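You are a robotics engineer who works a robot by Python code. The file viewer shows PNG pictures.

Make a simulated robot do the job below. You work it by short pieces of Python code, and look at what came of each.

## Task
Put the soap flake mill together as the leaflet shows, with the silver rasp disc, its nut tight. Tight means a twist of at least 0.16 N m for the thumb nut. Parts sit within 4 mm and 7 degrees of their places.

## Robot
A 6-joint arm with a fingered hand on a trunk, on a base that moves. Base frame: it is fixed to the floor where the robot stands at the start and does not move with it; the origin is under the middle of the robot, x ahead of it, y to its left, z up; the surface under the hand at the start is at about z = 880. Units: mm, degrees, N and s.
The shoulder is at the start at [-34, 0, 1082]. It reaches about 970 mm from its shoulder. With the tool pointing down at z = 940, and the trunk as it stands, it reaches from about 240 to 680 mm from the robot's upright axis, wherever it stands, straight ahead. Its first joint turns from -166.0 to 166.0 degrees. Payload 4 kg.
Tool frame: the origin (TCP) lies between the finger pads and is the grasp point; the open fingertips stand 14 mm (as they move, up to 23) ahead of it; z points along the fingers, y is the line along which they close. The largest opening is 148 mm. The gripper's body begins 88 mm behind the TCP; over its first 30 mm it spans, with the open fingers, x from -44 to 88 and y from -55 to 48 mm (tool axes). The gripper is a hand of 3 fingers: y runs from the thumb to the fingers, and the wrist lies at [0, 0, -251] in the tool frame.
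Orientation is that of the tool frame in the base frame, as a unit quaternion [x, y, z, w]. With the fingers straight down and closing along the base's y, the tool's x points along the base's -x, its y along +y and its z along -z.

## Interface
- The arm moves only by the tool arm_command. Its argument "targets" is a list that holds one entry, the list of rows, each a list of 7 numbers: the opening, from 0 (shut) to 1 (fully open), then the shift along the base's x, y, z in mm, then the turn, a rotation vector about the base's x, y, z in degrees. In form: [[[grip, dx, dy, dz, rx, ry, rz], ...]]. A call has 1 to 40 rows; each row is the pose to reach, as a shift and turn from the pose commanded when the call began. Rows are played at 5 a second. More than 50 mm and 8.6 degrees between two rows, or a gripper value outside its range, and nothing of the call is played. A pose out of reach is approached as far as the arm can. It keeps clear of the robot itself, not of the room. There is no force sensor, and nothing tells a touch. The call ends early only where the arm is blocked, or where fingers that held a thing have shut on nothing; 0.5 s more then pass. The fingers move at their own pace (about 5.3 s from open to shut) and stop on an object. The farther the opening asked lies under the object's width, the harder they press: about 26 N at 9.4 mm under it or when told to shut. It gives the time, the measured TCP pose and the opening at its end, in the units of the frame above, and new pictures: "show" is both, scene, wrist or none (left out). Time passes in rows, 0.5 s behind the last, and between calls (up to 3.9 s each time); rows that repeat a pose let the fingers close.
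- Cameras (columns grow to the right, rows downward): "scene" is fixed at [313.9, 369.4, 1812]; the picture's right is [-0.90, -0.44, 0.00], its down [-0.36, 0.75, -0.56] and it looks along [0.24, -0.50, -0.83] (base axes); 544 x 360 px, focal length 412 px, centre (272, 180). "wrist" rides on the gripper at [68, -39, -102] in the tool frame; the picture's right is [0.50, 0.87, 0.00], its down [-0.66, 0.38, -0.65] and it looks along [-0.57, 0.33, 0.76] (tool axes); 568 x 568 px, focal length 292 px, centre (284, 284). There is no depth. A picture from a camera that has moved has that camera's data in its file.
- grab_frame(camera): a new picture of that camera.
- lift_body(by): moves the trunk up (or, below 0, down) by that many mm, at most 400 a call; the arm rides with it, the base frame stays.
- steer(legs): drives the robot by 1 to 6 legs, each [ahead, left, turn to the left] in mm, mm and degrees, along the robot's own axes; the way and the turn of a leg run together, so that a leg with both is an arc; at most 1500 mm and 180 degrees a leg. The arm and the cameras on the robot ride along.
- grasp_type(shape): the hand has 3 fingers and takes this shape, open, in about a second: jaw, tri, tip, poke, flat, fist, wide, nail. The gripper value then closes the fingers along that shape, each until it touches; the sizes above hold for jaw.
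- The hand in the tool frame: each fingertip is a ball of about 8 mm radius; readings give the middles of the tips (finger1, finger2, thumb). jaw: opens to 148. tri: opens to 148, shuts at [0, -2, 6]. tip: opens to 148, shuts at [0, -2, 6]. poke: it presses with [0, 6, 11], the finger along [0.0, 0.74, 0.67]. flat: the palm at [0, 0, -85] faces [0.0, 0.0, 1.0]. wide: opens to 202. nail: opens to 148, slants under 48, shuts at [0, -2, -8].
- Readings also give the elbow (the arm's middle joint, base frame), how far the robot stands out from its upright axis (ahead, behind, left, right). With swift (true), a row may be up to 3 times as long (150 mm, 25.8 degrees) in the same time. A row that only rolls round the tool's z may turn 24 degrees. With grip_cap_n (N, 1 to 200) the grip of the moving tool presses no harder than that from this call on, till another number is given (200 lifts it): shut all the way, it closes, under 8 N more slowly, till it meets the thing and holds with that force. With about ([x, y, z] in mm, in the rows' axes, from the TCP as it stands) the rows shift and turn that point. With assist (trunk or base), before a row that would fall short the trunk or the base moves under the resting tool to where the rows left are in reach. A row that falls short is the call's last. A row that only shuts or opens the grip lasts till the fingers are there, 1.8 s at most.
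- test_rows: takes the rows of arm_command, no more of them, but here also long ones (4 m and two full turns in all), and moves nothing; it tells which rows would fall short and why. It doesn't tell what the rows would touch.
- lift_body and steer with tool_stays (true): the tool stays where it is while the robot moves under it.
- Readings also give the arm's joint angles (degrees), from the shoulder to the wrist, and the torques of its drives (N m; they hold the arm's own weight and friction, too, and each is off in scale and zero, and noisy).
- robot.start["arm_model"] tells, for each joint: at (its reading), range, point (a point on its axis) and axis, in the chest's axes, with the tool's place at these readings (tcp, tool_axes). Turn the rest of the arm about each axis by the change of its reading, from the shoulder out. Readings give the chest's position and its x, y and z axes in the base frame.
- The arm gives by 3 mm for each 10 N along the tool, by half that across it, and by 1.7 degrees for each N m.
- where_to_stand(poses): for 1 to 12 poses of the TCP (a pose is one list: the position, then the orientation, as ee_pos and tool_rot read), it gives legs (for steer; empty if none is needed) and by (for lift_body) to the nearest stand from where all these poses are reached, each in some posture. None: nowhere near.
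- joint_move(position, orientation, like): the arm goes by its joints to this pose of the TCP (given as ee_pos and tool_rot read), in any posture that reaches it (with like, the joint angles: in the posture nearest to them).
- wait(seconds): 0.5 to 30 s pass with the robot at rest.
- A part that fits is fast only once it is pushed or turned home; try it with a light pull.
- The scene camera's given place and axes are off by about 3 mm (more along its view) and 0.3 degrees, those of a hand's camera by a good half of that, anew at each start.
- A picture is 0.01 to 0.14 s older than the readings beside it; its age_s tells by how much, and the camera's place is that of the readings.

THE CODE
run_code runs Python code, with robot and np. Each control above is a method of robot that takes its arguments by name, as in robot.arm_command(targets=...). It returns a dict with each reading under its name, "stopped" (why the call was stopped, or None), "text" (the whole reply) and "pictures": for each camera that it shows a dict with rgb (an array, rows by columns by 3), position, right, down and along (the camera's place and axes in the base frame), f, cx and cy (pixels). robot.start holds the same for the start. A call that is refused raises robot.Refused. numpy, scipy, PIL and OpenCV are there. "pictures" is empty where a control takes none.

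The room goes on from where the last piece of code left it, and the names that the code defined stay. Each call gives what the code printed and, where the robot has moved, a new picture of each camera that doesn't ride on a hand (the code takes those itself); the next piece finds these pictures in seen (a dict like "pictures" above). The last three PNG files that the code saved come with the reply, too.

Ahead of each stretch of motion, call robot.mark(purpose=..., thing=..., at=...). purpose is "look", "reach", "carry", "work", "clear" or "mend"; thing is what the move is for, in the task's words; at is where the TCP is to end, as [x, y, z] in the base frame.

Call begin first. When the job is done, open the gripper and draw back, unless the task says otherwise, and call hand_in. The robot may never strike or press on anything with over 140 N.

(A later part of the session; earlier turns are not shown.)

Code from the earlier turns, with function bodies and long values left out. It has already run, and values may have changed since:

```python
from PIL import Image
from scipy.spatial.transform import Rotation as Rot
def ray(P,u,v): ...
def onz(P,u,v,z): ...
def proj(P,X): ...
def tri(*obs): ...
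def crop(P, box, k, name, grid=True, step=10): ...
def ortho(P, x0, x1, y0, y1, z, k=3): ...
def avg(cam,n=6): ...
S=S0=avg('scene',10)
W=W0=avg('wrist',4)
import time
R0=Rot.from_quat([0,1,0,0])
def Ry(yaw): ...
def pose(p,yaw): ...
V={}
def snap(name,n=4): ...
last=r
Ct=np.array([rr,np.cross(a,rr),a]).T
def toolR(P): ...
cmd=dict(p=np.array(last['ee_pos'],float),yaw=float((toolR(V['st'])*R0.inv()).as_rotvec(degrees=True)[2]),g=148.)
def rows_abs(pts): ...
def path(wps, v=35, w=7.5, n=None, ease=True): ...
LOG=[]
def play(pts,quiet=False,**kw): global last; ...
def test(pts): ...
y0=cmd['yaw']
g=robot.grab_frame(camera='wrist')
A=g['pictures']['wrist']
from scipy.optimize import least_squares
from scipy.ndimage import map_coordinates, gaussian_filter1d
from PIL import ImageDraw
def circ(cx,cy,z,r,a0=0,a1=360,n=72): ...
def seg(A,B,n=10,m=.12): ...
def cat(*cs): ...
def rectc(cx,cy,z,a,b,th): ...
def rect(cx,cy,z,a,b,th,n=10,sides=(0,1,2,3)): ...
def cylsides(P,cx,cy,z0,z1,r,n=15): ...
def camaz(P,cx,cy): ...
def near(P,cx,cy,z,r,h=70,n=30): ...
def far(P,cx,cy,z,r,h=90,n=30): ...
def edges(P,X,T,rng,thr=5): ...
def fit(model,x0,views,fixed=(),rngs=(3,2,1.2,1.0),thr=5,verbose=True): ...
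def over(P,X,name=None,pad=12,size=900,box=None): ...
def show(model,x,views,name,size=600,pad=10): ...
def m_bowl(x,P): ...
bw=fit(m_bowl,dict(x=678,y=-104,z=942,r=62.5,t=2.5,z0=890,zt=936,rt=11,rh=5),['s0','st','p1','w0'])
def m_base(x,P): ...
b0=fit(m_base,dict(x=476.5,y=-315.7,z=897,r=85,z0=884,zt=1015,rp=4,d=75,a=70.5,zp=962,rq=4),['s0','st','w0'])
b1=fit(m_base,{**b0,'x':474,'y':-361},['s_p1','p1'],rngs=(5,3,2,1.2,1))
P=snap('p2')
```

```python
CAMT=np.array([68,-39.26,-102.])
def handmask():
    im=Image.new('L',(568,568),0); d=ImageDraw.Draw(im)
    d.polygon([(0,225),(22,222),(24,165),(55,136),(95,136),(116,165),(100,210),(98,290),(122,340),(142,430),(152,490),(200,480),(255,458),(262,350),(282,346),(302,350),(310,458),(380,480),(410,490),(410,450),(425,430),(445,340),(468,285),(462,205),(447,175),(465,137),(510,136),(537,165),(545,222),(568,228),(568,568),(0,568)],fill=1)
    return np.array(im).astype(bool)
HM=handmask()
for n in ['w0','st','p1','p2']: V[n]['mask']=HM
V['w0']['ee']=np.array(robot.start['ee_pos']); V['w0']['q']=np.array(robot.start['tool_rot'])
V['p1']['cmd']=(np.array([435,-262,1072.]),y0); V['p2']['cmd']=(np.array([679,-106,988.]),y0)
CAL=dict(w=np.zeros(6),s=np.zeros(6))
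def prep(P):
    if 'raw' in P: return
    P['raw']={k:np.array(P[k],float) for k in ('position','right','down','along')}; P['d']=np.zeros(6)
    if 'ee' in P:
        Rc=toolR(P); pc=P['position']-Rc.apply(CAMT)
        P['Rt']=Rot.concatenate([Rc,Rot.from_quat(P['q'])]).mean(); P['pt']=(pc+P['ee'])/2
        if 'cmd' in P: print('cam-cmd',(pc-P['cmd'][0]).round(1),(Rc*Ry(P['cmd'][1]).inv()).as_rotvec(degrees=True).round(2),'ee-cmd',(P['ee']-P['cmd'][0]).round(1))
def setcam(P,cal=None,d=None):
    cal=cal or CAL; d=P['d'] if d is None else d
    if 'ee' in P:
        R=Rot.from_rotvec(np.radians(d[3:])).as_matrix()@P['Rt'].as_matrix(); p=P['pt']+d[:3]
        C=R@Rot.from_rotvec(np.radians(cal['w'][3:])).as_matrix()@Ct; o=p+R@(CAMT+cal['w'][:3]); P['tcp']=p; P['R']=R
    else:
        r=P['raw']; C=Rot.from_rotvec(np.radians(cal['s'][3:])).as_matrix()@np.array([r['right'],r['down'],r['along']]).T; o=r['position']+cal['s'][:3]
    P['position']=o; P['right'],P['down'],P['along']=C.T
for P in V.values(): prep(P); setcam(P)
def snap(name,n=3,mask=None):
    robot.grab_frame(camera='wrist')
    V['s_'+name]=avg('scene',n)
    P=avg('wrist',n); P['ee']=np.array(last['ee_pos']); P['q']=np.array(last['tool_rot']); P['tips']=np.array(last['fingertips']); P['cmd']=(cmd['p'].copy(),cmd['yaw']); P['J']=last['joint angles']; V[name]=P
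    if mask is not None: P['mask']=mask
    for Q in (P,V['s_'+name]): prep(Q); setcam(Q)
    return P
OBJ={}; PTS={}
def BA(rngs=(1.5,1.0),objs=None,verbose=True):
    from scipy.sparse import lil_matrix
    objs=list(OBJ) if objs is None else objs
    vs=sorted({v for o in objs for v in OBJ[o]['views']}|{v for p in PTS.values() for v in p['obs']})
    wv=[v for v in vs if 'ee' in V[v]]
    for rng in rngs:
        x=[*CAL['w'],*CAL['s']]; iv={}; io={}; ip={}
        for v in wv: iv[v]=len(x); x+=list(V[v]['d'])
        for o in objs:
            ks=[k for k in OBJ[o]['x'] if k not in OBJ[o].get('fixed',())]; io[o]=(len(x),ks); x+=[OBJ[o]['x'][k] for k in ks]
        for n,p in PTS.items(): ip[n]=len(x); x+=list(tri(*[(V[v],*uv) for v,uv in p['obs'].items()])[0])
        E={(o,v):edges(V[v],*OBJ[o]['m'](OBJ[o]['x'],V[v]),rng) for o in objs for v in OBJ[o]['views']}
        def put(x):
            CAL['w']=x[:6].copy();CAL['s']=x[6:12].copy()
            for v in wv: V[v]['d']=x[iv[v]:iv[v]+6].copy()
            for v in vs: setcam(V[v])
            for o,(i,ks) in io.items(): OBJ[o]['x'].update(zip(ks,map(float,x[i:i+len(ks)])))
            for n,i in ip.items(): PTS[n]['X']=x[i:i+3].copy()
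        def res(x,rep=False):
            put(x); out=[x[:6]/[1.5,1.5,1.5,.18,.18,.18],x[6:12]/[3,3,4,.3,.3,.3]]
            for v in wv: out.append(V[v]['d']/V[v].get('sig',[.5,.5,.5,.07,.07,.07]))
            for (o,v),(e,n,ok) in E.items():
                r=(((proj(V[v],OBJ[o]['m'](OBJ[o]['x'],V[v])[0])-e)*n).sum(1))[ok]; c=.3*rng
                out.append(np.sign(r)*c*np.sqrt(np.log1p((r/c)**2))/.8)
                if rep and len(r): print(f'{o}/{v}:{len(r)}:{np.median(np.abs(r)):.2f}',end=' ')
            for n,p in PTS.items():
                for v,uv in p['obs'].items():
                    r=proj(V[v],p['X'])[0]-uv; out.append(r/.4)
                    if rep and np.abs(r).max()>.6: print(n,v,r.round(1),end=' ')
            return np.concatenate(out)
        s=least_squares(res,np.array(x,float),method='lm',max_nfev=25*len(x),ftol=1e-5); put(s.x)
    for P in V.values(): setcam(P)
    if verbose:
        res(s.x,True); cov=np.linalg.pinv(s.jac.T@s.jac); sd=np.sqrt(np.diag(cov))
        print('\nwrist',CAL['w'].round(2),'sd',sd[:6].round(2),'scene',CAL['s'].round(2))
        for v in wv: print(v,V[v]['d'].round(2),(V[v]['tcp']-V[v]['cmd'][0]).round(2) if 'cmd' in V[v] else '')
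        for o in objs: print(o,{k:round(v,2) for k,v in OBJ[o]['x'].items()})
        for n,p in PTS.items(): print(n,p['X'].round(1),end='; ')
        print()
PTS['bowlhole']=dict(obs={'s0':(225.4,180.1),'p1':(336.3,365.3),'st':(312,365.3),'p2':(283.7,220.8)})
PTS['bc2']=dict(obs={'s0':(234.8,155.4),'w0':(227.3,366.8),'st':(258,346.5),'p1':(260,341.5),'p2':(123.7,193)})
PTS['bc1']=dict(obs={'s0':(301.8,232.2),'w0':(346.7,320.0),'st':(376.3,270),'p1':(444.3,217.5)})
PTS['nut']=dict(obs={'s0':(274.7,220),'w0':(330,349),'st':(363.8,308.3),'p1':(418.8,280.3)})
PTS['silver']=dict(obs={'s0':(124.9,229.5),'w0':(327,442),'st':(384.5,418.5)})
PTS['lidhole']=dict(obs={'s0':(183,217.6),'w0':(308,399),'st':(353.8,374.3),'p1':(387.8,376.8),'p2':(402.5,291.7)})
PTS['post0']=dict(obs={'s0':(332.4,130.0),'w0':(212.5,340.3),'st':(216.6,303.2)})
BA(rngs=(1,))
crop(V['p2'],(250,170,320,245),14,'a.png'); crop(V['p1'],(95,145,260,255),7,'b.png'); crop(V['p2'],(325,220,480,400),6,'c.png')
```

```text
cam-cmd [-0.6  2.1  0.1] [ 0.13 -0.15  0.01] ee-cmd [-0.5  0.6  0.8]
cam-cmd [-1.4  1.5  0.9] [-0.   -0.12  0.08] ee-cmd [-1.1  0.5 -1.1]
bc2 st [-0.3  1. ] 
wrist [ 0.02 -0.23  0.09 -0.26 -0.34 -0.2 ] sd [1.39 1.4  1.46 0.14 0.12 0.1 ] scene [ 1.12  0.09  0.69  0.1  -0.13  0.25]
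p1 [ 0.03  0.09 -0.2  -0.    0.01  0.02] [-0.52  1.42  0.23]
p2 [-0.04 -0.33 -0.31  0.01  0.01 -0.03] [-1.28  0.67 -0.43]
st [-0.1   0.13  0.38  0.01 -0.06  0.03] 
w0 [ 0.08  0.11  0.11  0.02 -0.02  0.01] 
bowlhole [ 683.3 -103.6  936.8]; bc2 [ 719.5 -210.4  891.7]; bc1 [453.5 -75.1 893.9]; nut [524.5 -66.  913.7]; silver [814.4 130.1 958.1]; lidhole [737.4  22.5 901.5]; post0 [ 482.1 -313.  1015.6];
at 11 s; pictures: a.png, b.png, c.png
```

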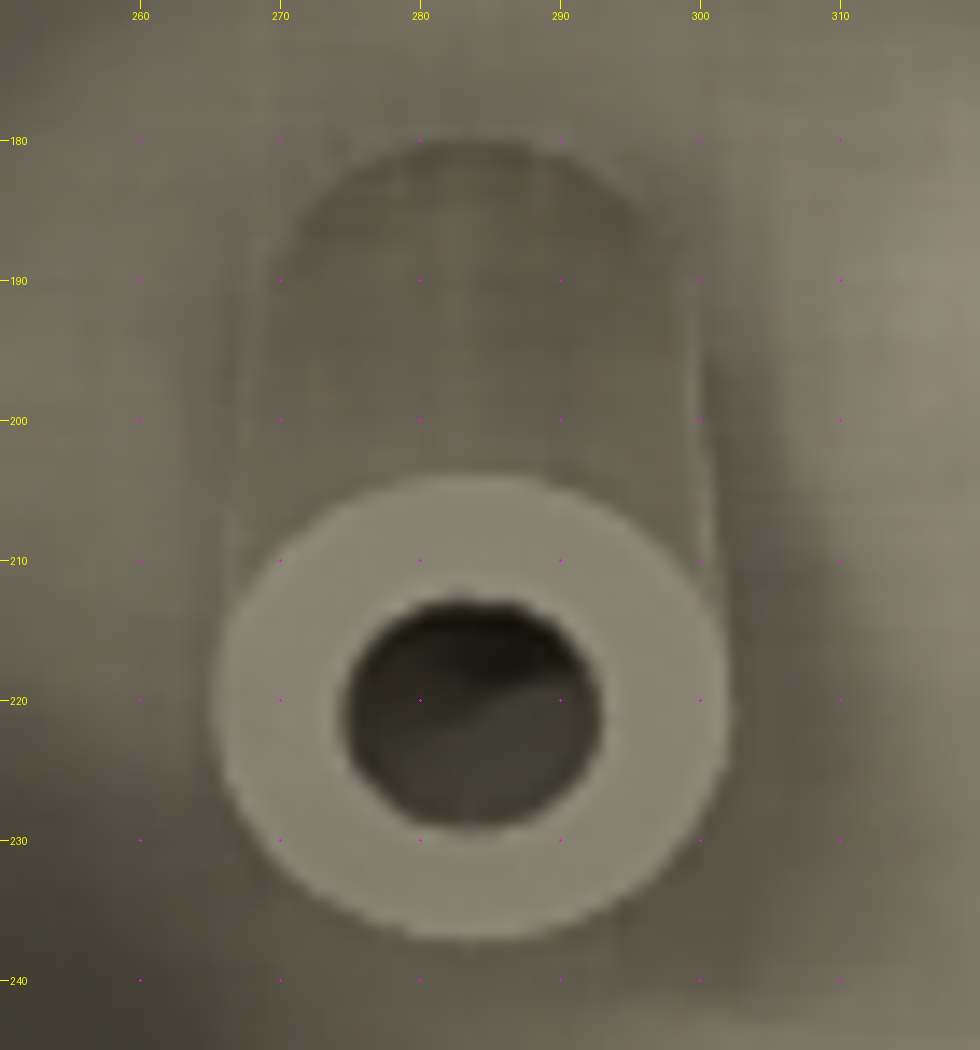

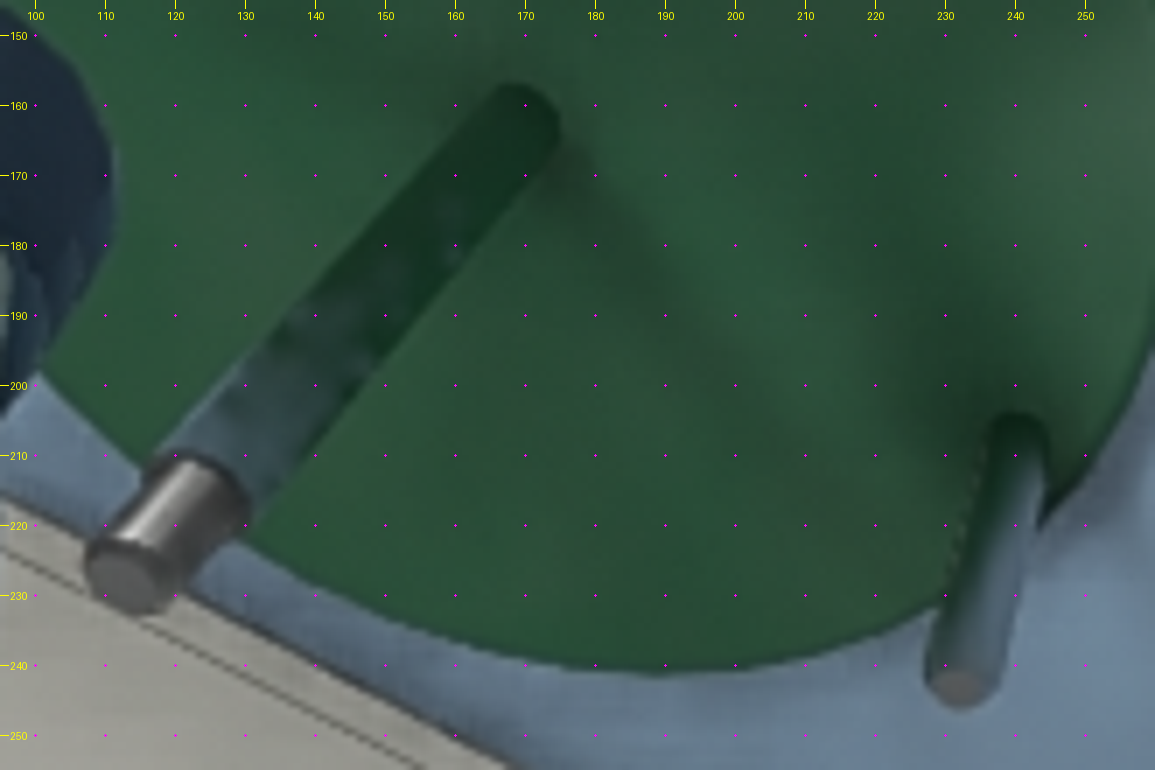

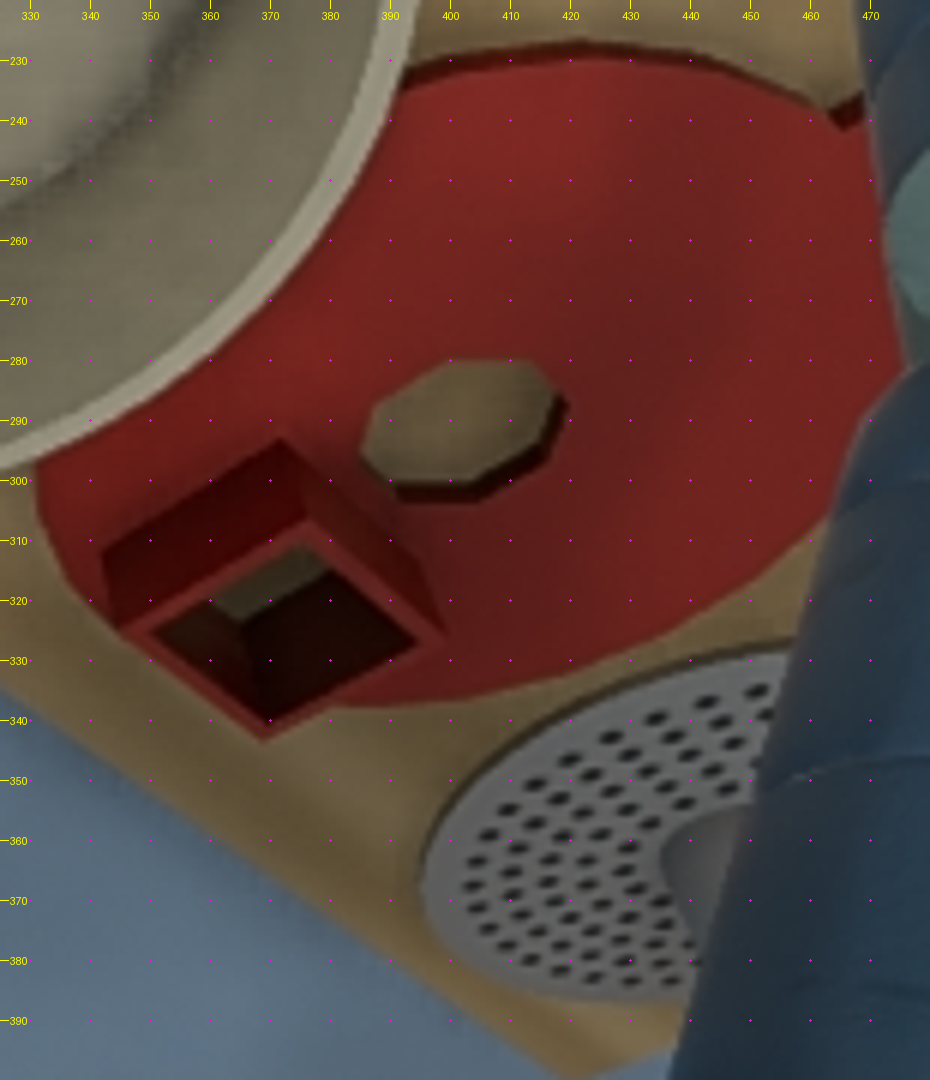

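```python
def m_bowl(x,P):
    c=[far(P,x['x'],x['y'],x['z'],x['r'],85,40),near(P,x['x'],x['y'],x['z0'],x['r'],35,16),circ(x['x'],x['y'],x['zt'],x['rt'],n=20),circ(x['x'],x['y'],x['zt'],x['rh'],n=12)]
    if np.linalg.norm(P['position']-[x['x'],x['y'],x['z']])<260: c+=[circ(x['x'],x['y'],x['z'],x['r']-x['t'],n=60)]
    return cat(*c)
bw=fit(m_bowl,dict(x=683.3,y=-103.6,z=944,r=63,t=4,z0=893,zt=937,rt=11,rh=5.4),['p2'],fixed=('zt',),rngs=(3,2,1.5,1))
OBJ['bowl']=dict(m=m_bowl,x=bw,views=['s0','st','p1','p2'])
def pinxy(x): return x['x']+x['d']*np.cos(np.radians(x['a'])),x['y']+x['d']*np.sin(np.radians(x['a']))
def m_base1(x,P):
    px,py=pinxy(x)
    return cat(far(P,x['x'],x['y'],x['z'],x['r'],80,40),near(P,x['x'],x['y'],x['z0'],x['r'],35,16),cylsides(P,x['x'],x['y'],x['z']+15,x['zt']-20,x['rp'],16),cylsides(P,x['x'],x['y'],x['zt']-11,x['zt']-2,x['rt'],5),far(P,x['x'],x['y'],x['zt']-.5,x['rt']-.5,50,6),cylsides(P,px,py,x['z']+15,x['zp']-5,x['rq'],10),far(P,px,py,x['zp']-.5,x['rq']-.5,50,4))
def m_base(x,P):
    if any(P is V[n] for n in ('s0','st','w0')): x={**x,'x':x['x0'],'y':x['y0'],'a':x['a0']}
    return m_base1(x,P)
print(onz(V['p1'],113.3,228.3,1015.6),onz(V['p1'],168.7,162.3,899),onz(V['s_p2'],334.6,146.5,899),onz(V['p1'],232.2,243.2,963))
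b0=fit(m_base1,dict(x=482.1,y=-313,z=899,r=85,z0=885,zt=1015.6,rp=4.5,rt=4,d=75,a=70.5,zp=963,rq=4),['s0','st','w0'],fixed=('rp','rt','rq'),rngs=(2,1.5,1))
q=onz(V['p1'],113.3,228.3,b0['zt'])
b1=fit(m_base1,{**b0,'x':q[0],'y':q[1]},['p1'],fixed=('z','z0','zt','rp','rt','rq','zp'),rngs=(2,1.5,1))
OBJ['base']=dict(m=m_base,x={**b1,'x0':b0['x'],'y0':b0['y'],'a0':b0['a']},views=['s0','st','w0','p1','s_p1'])
def lidgeo(x):
    u=np.array([np.cos(np.radians(x['a'])),np.sin(np.radians(x['a']))]); c=np.array([x['x'],x['y']]); return c+u*x['dc'],c-u*x['de']
def m_lid(x,P):
    ch,ear=lidgeo(x)
    X,T=far(P,x['x'],x['y'],x['z'],x['r'],85,40)
    c=[(X,T),far(P,x['x'],x['y'],x['z']-x['t'],x['rh'],60,8),near(P,x['x'],x['y'],x['z'],x['rh'],60,8),near(P,x['x'],x['y'],x['z']-x['t'],x['r'],45,16),circ(*ear,x['z']-x['t']/2,x['re'],x['a']+100,x['a']+260,10)]
    if np.linalg.norm(P['position']-[x['x'],x['y'],x['z']])<330: c+=[rect(*ch,x['zc'],x['ia'],x['ib'],x['a'],8),rect(*ch,x['zc'],x['oa'],x['ob'],x['a'],8)]
    return cat(*c)
print(tri((V['p2'],368.7,343.6),(S0,165.5,203.8)),tri((V['p2'],399.5,326),(S0,171.6,213)),tri((V['p2'],376.2,306.5),(S0,184.2,205.7)),tri((V['p2'],344.7,325),(S0,177.8,196.6)))
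ld=fit(m_lid,dict(x=737.4,y=22.5,z=899,t=4,r=63,rh=15,a=-27.2,dc=36,de=76,re=11,zc=919,ia=27,ib=33,oa=33,ob=39),['s0','st','p1','p2'],fixed=('t','de'),rngs=(2,1.5,1))
show(m_lid,ld,['s0','st','p1','p2'],'a.png')
show(m_base,OBJ['base']['x'],['s0','st','p1','s_p1'],'b.png')
show(m_bowl,bw,['s0','st','p1','p2'],'c.png')
```

```text
{'x': 683.38, 'y': -103.39, 'z': 945.02, 'r': 61.79, 't': 3.52, 'z0': 881.71, 'zt': 937, 'rt': 10.8, 'rh': 5.38} [(138, 0.12)]
[ 479.19358973 -356.66400464 1015.6       ] [ 478.8076926  -356.80076897  899.        ] [ 478.58383957 -358.37637256  899.        ] [ 504.48750625 -284.70870025  963.        ]
{'x': 482.33, 'y': -312.76, 'z': 897.34, 'r': 86.67, 'z0': 885.86, 'zt': 1017.12, 'rp': 4.5, 'rt': 4, 'd': 76.1, 'a': 71.0, 'zp': 964.94, 'rq': 4} [(128, 0.13), (125, 0.37), (124, 0.25)]
{'x': 478.27, 'y': -356.28, 'z': 897.34, 'r': 86.98, 'z0': 885.86, 'zt': 1017.12, 'rp': 4.5, 'rt': 4, 'd': 76.21, 'a': 71.16, 'zp': 964.94, 'rq': 4} [(104, 0.22)]
(array([791.4,  15. , 918.8]), [1.2, 1.2]) (array([762.7,  30.3, 917.4]), [0.5, 0.5]) (array([746.8,  -1.6, 916.7]), [0.9, 0.9]) (array([775.9, -17. , 917.1]), [0.8, 0.8])
{'x': 737.23, 'y': 22.8, 'z': 902.67, 't': 4, 'r': 62.54, 'rh': 14.72, 'a': -27.24, 'dc': 36.29, 'de': 76, 're': 13.33, 'zc': 918.86, 'ia': 27.3, 'ib': 31.21, 'oa': 33.66, 'ob': 37.94} [(82, 0.33), (71, 0.22), (68, 0.22), (108, 0.12)]
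at 11 s; pictures: a.png, b.png, c.png
```

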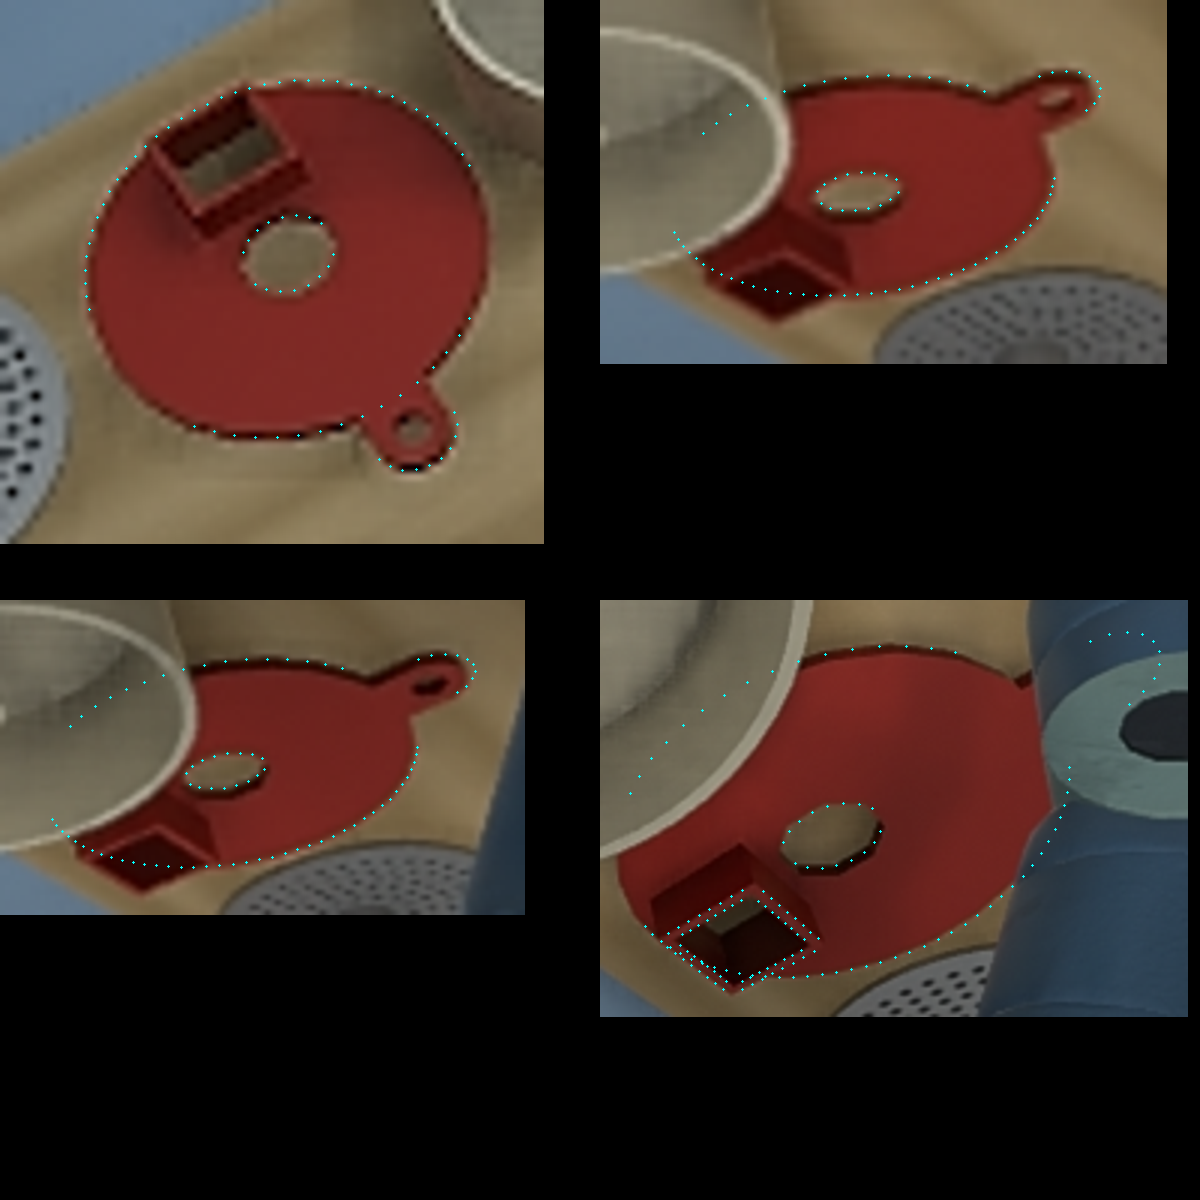

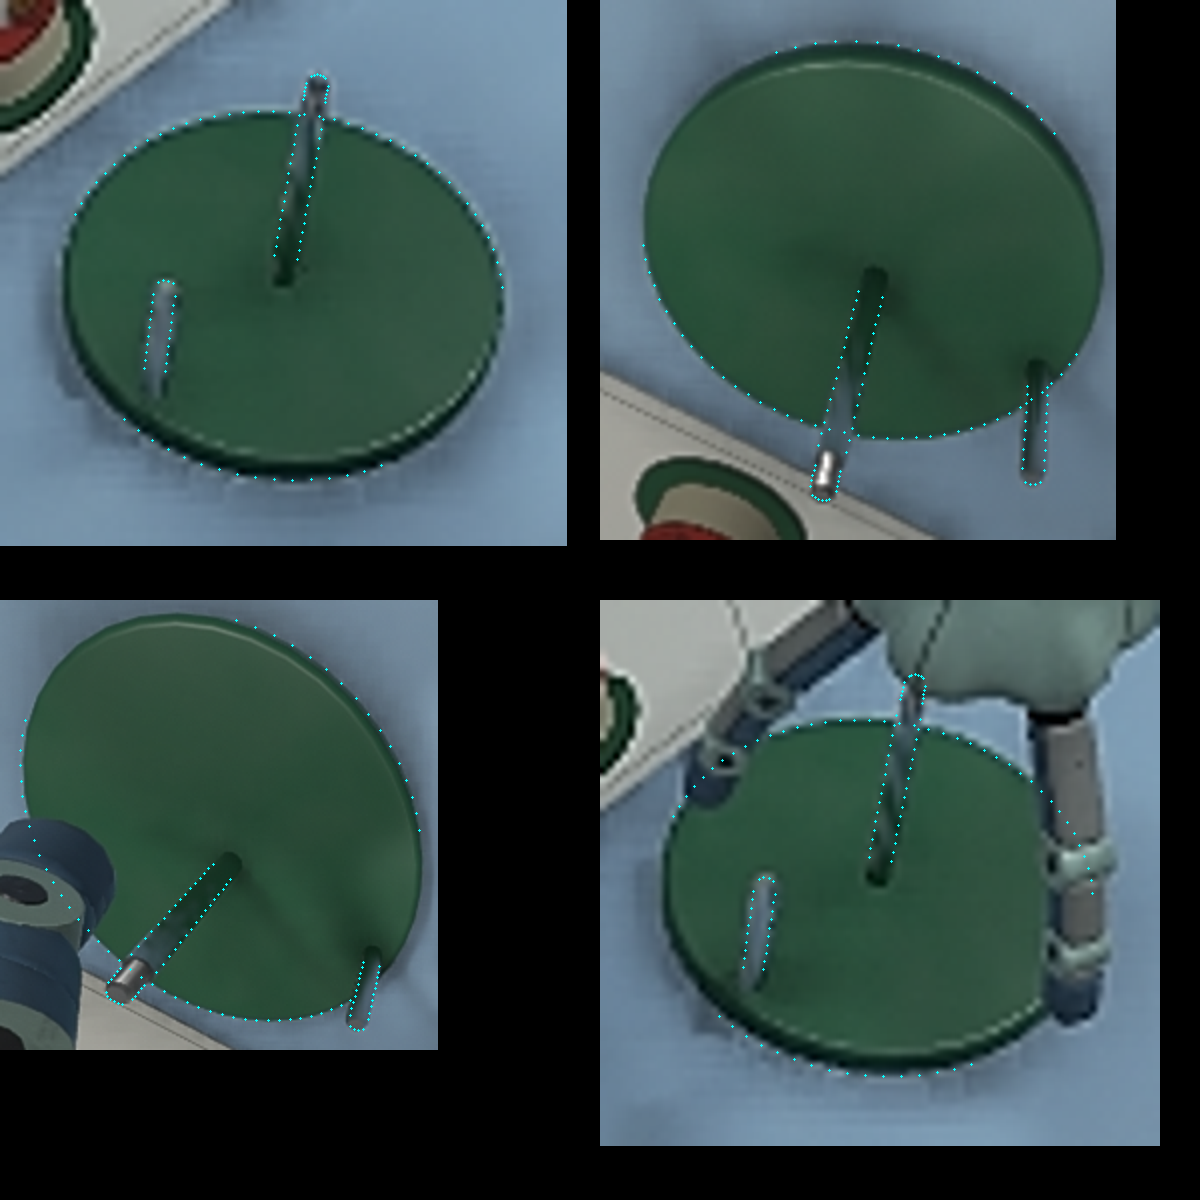

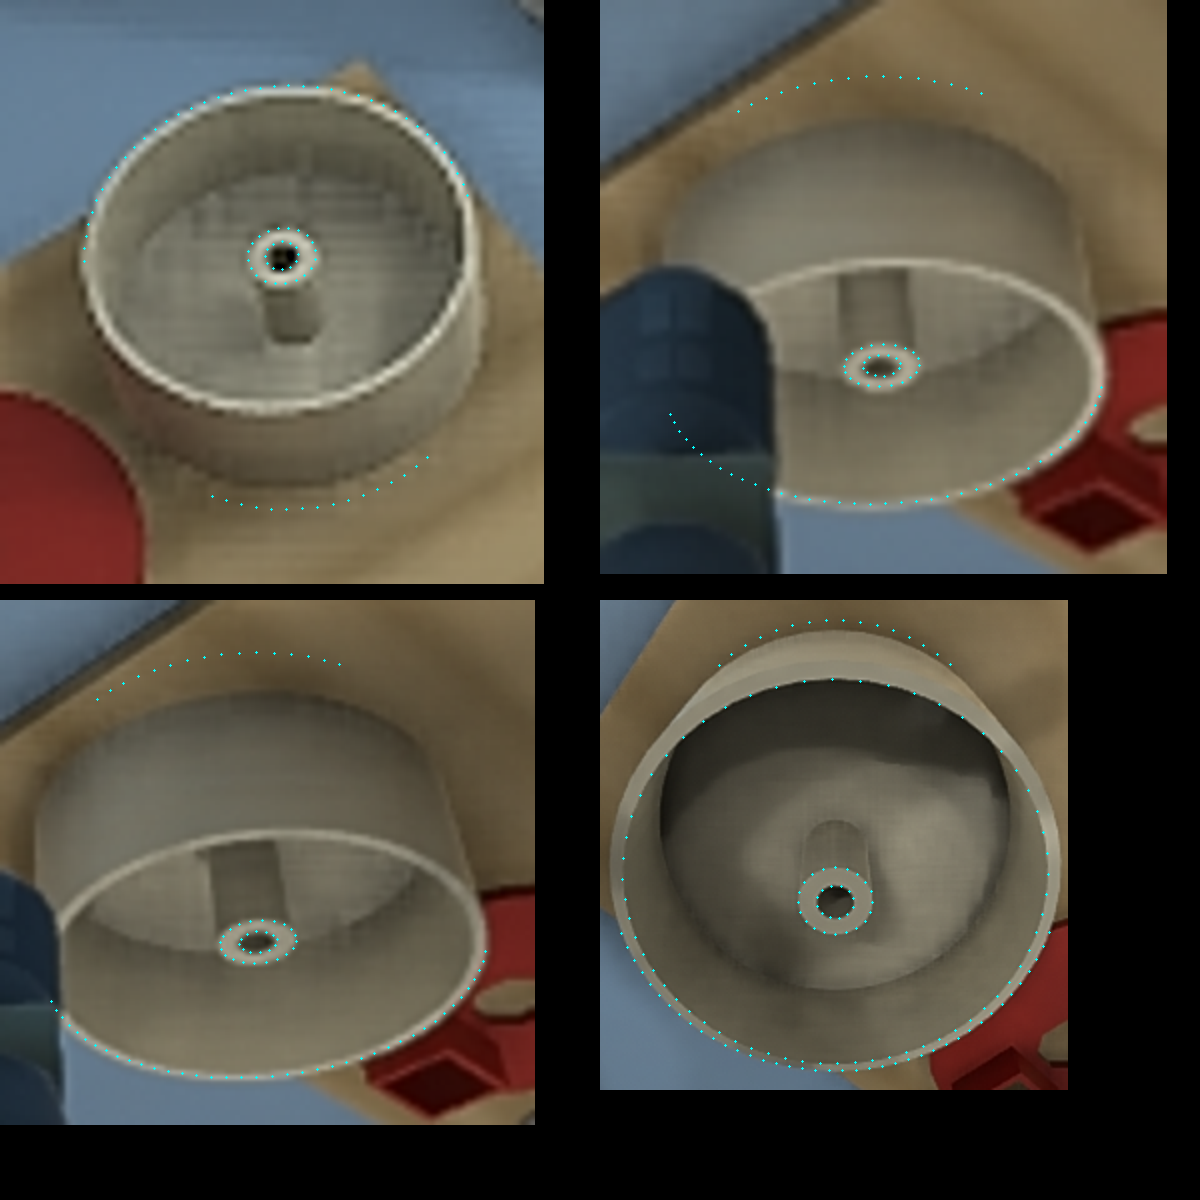

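```python
OBJ['bowl']['x'].update(z0=894,r=62.3,t=4)
OBJ['lid']=dict(m=m_lid,x=ld,views=['s0','st','p1','p2'],fixed=('de',))
PTS.pop('lidhole')
t=time.time(); BA(rngs=(1.5,1.0)); print(time.time()-t)
```

```text
bowl/s0:88:0.11 bowl/st:72:0.12 bowl/p1:80:0.15 bowl/p2:144:0.13 base/s0:126:0.17 base/st:122:0.15 base/w0:123:0.14 base/p1:113:0.16 base/s_p1:124:0.32 lid/s0:82:0.15 lid/st:74:0.12 lid/p1:73:0.15 lid/p2:112:0.12 bc2 st [-0.5  1.4] silver st [-0.2  0.7] 
wrist [-0.56 -0.81  0.26 -0.11 -0.23 -0.23] sd [1.34 1.35 1.44 0.07 0.09 0.09] scene [ 0.94  0.53  1.95  0.13 -0.17  0.19]
p1 [ 0.02 -0.12 -0.2  -0.04  0.03  0.05] [-0.53  1.21  0.23]
p2 [-0.05 -0.29 -0.42  0.02  0.02 -0.02] [-1.29  0.71 -0.54]
st [-0.34  0.06  0.35  0.03 -0.04 -0.  ] 
w0 [ 0.35  0.34  0.24  0.01 -0.04  0.01] 
bowl {'x': 684.11, 'y': -104.16, 'z': 943.1, 'r': 62.55, 't': 3.81, 'z0': 894.59, 'zt': 935.07, 'rt': 10.9, 'rh': 5.38}
base {'x': 478.49, 'y': -357.6, 'z': 896.13, 'r': 86.91, 'z0': 884.04, 'zt': 1016.98, 'rp': 4.89, 'rt': 3.89, 'd': 76.28, 'a': 70.5, 'zp': 962.63, 'rq': 4.42, 'x0': 482.36, 'y0': -313.97, 'a0': 70.76}
lid {'x': 738.68, 'y': 22.43, 'z': 899.74, 't': 4.52, 'r': 62.89, 'rh': 14.74, 'a': -27.11, 'dc': 35.74, 'de': 76, 're': 13.16, 'zc': 916.8, 'ia': 27.43, 'ib': 31.34, 'oa': 33.86, 'ob': 37.98}
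bowlhole [ 684.4 -104.2  934.3]; bc2 [ 720.2 -211.8  889.9]; bc1 [453.5 -75.9 891.9]; nut [524.8 -66.7 911.6]; silver [816.3 129.9 955. ]; post0 [ 482.1 -314.1 1014.7]; 
3.6297309398651123
at 11 s; pictures: none, as the robot has not moved
```

```python
pts=path([[684.5,-105,960,y0,148],[684.5,-105,937,y0,144]],v=20)
pts=np.vstack([pts,[684.5,-105,937,y0,112],[684.5,-105,937,y0,112]])
play(pts,grip_cap_n=18)
P=snap('g1'); crop(P,(0,0,568,568),2,'a.png',step=40)
```

```text
t 13.3 cmd [ 684.5 -105.   937. ] -12.9 err [-1.2  0.8 -0.2] rot err [-0.23  0.03  0.02] grip 123.6
  tips [[59.3, 33.3, 6.7], [-59.9, 34.2, 6.8], [-0.7, -67.5, 6.7]] 
  J [8.5, 34.0, 0.0, 76.7, 1.4, 59.9, -99.0] 
  T [-0.15, -20.22, -0.76, -9.1, -0.09, -0.11, -0.21] chest [91.4, 117.8, 1087.0]
cam-cmd [-0.6  2.   0.3] [-0.2  -0.09 -0.02] ee-cmd [-1.2  0.8 -0.2]
at 13 s; pictures: scene, a.png
```

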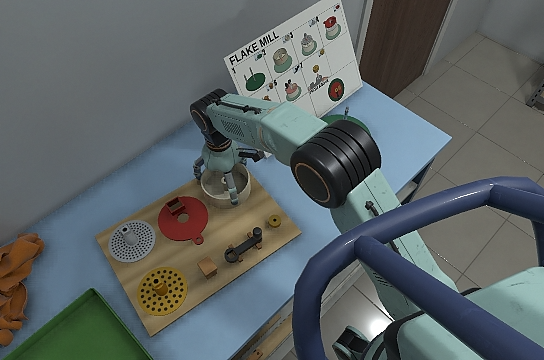

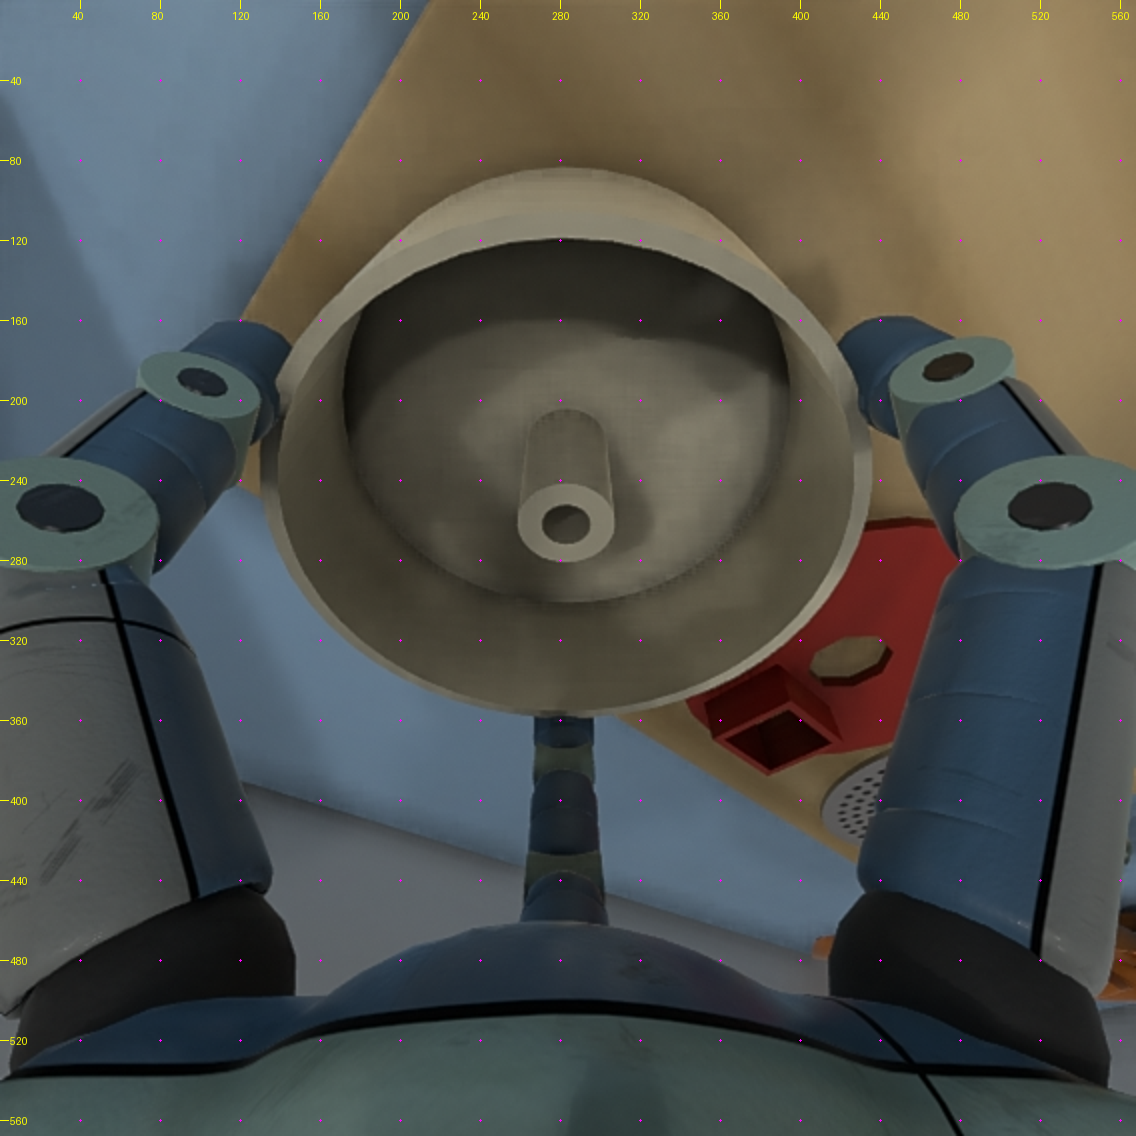

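```python
A_=onz(S0,267.2,158.3,884); B_=onz(S0,362.7,86,884); e=(B_-A_)/np.linalg.norm(B_-A_); nL=np.array([-e[1],e[0],0]); nL*=np.sign(nL[0])
o,d=ray(S0,223.3,58); Tl=o+d*((A_-o)@e)/(d@e); print(A_.round(),B_.round(),Tl.round(),'lean',np.degrees(np.arctan2((Tl-A_)@nL,Tl[2]-884)),'post gap',(A_-[478.5,-357.6,884])@nL)
robot.mark(purpose='carry',thing='bowl',at=[478.5,-357.6,941])
play(path([[684.5,-105,965,y0,112],[640,-158,1040,y0,112],[527,-299.5,1072,y0,112]],v=32))
P=snap('c1'); crop(P,(0,0,568,568),2,'a.png',step=40)
```

```text
[ 636. -248.  884.] [ 490. -640.  884.] [ 778. -301. 1145.] lean 30.167821980398305 post gap 109.48484447678753
t 16.1 cmd [ 527.  -299.5 1072. ] -12.9 err [-0.6 -0.5 -0.4] rot err [ 0.21 -0.14  0.13] grip 123.5
  tips [[59.0, 33.5, 7.0], [-59.9, 34.2, 6.8], [-0.7, -67.5, 6.7]] 
  J [35.3, 24.7, 0.0, 72.6, 5.7, 75.0, -126.5] 
  T [0.55, -19.69, -0.67, -10.53, -0.11, -0.05, -0.24] chest [91.5, 117.6, 1087.0]
cam-cmd [-0.3  2.   0.2] [ 0.17 -0.04  0.15] ee-cmd [-0.6 -0.5 -0.4]
at 16 s; pictures: scene, a.png
```

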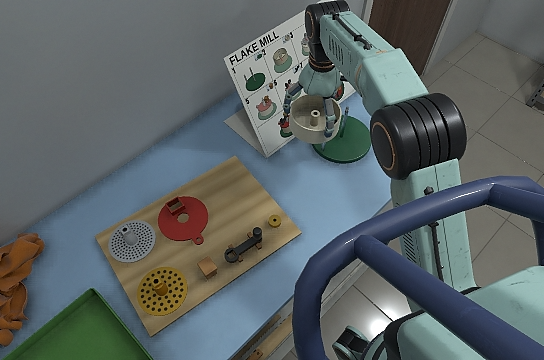

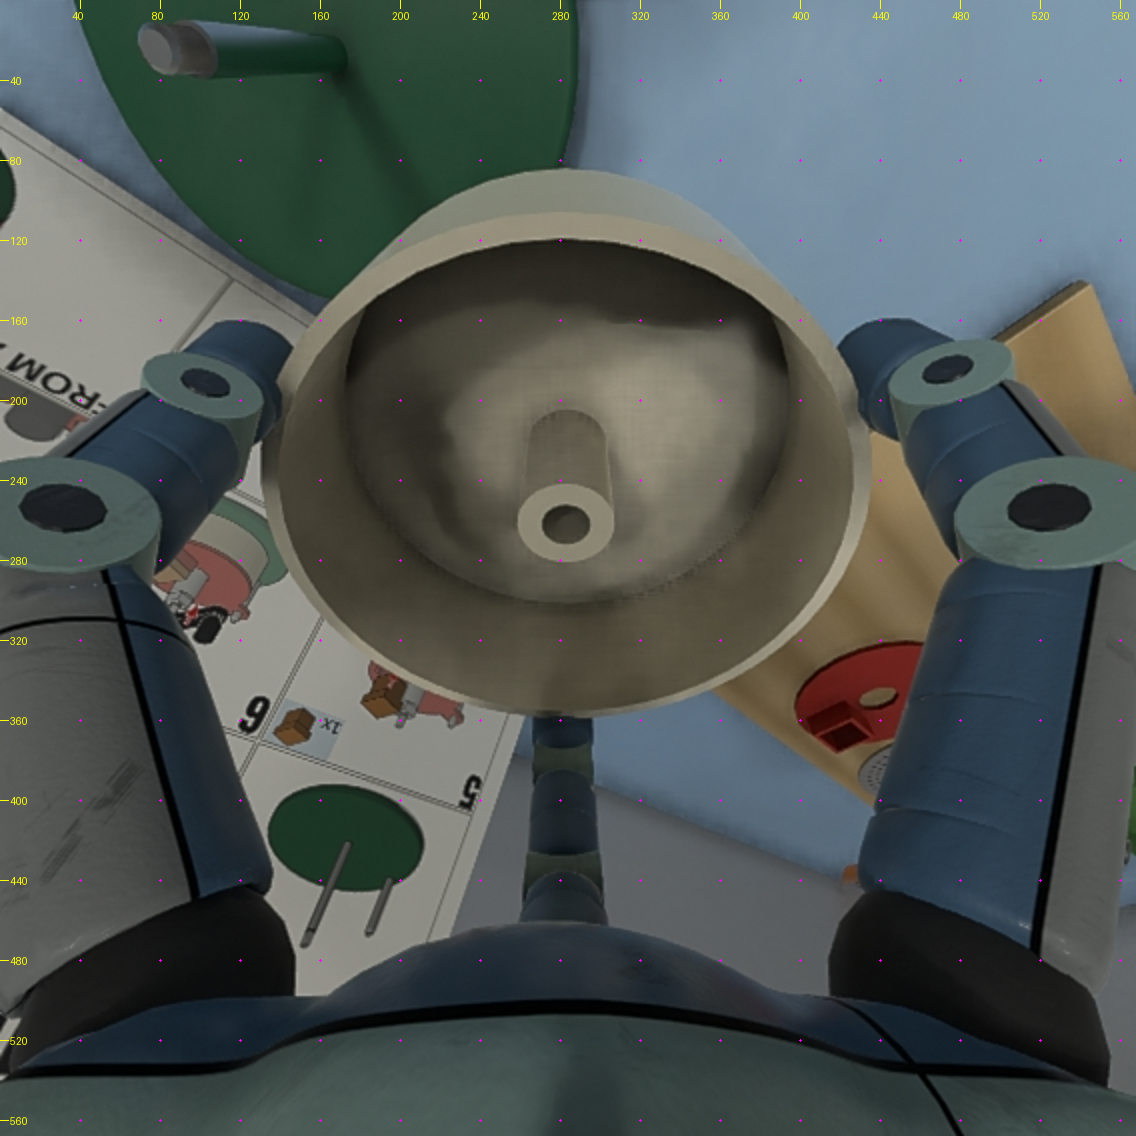

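```python
P=V['c1']
print(proj(P,[478.5,-357.6,1017]), onz(P,79,23.5,1016.5), onz(P,167,28,896))
Q=avg('wrist',3); print(np.abs(Q['rgb'].astype(int)-P['rgb']).max())
o=Image.new('RGB',(1200,1200))
for i,n in enumerate(['s_p1','s_p2','s_g1','s_c1']): o.paste(crop(V[n],(285,85,385,185),6,None),(600*(i%2),600*(i//2)))
o.save('a.png')
crop(P,(30,0,200,70),7,'b.png')
```

```text
[[190.04045694  75.22437472]] [ 474.71461487 -401.79931849 1016.5       ] [ 476.09070054 -402.5393033   896.        ]
4
at 16 s; pictures: a.png, b.png
```

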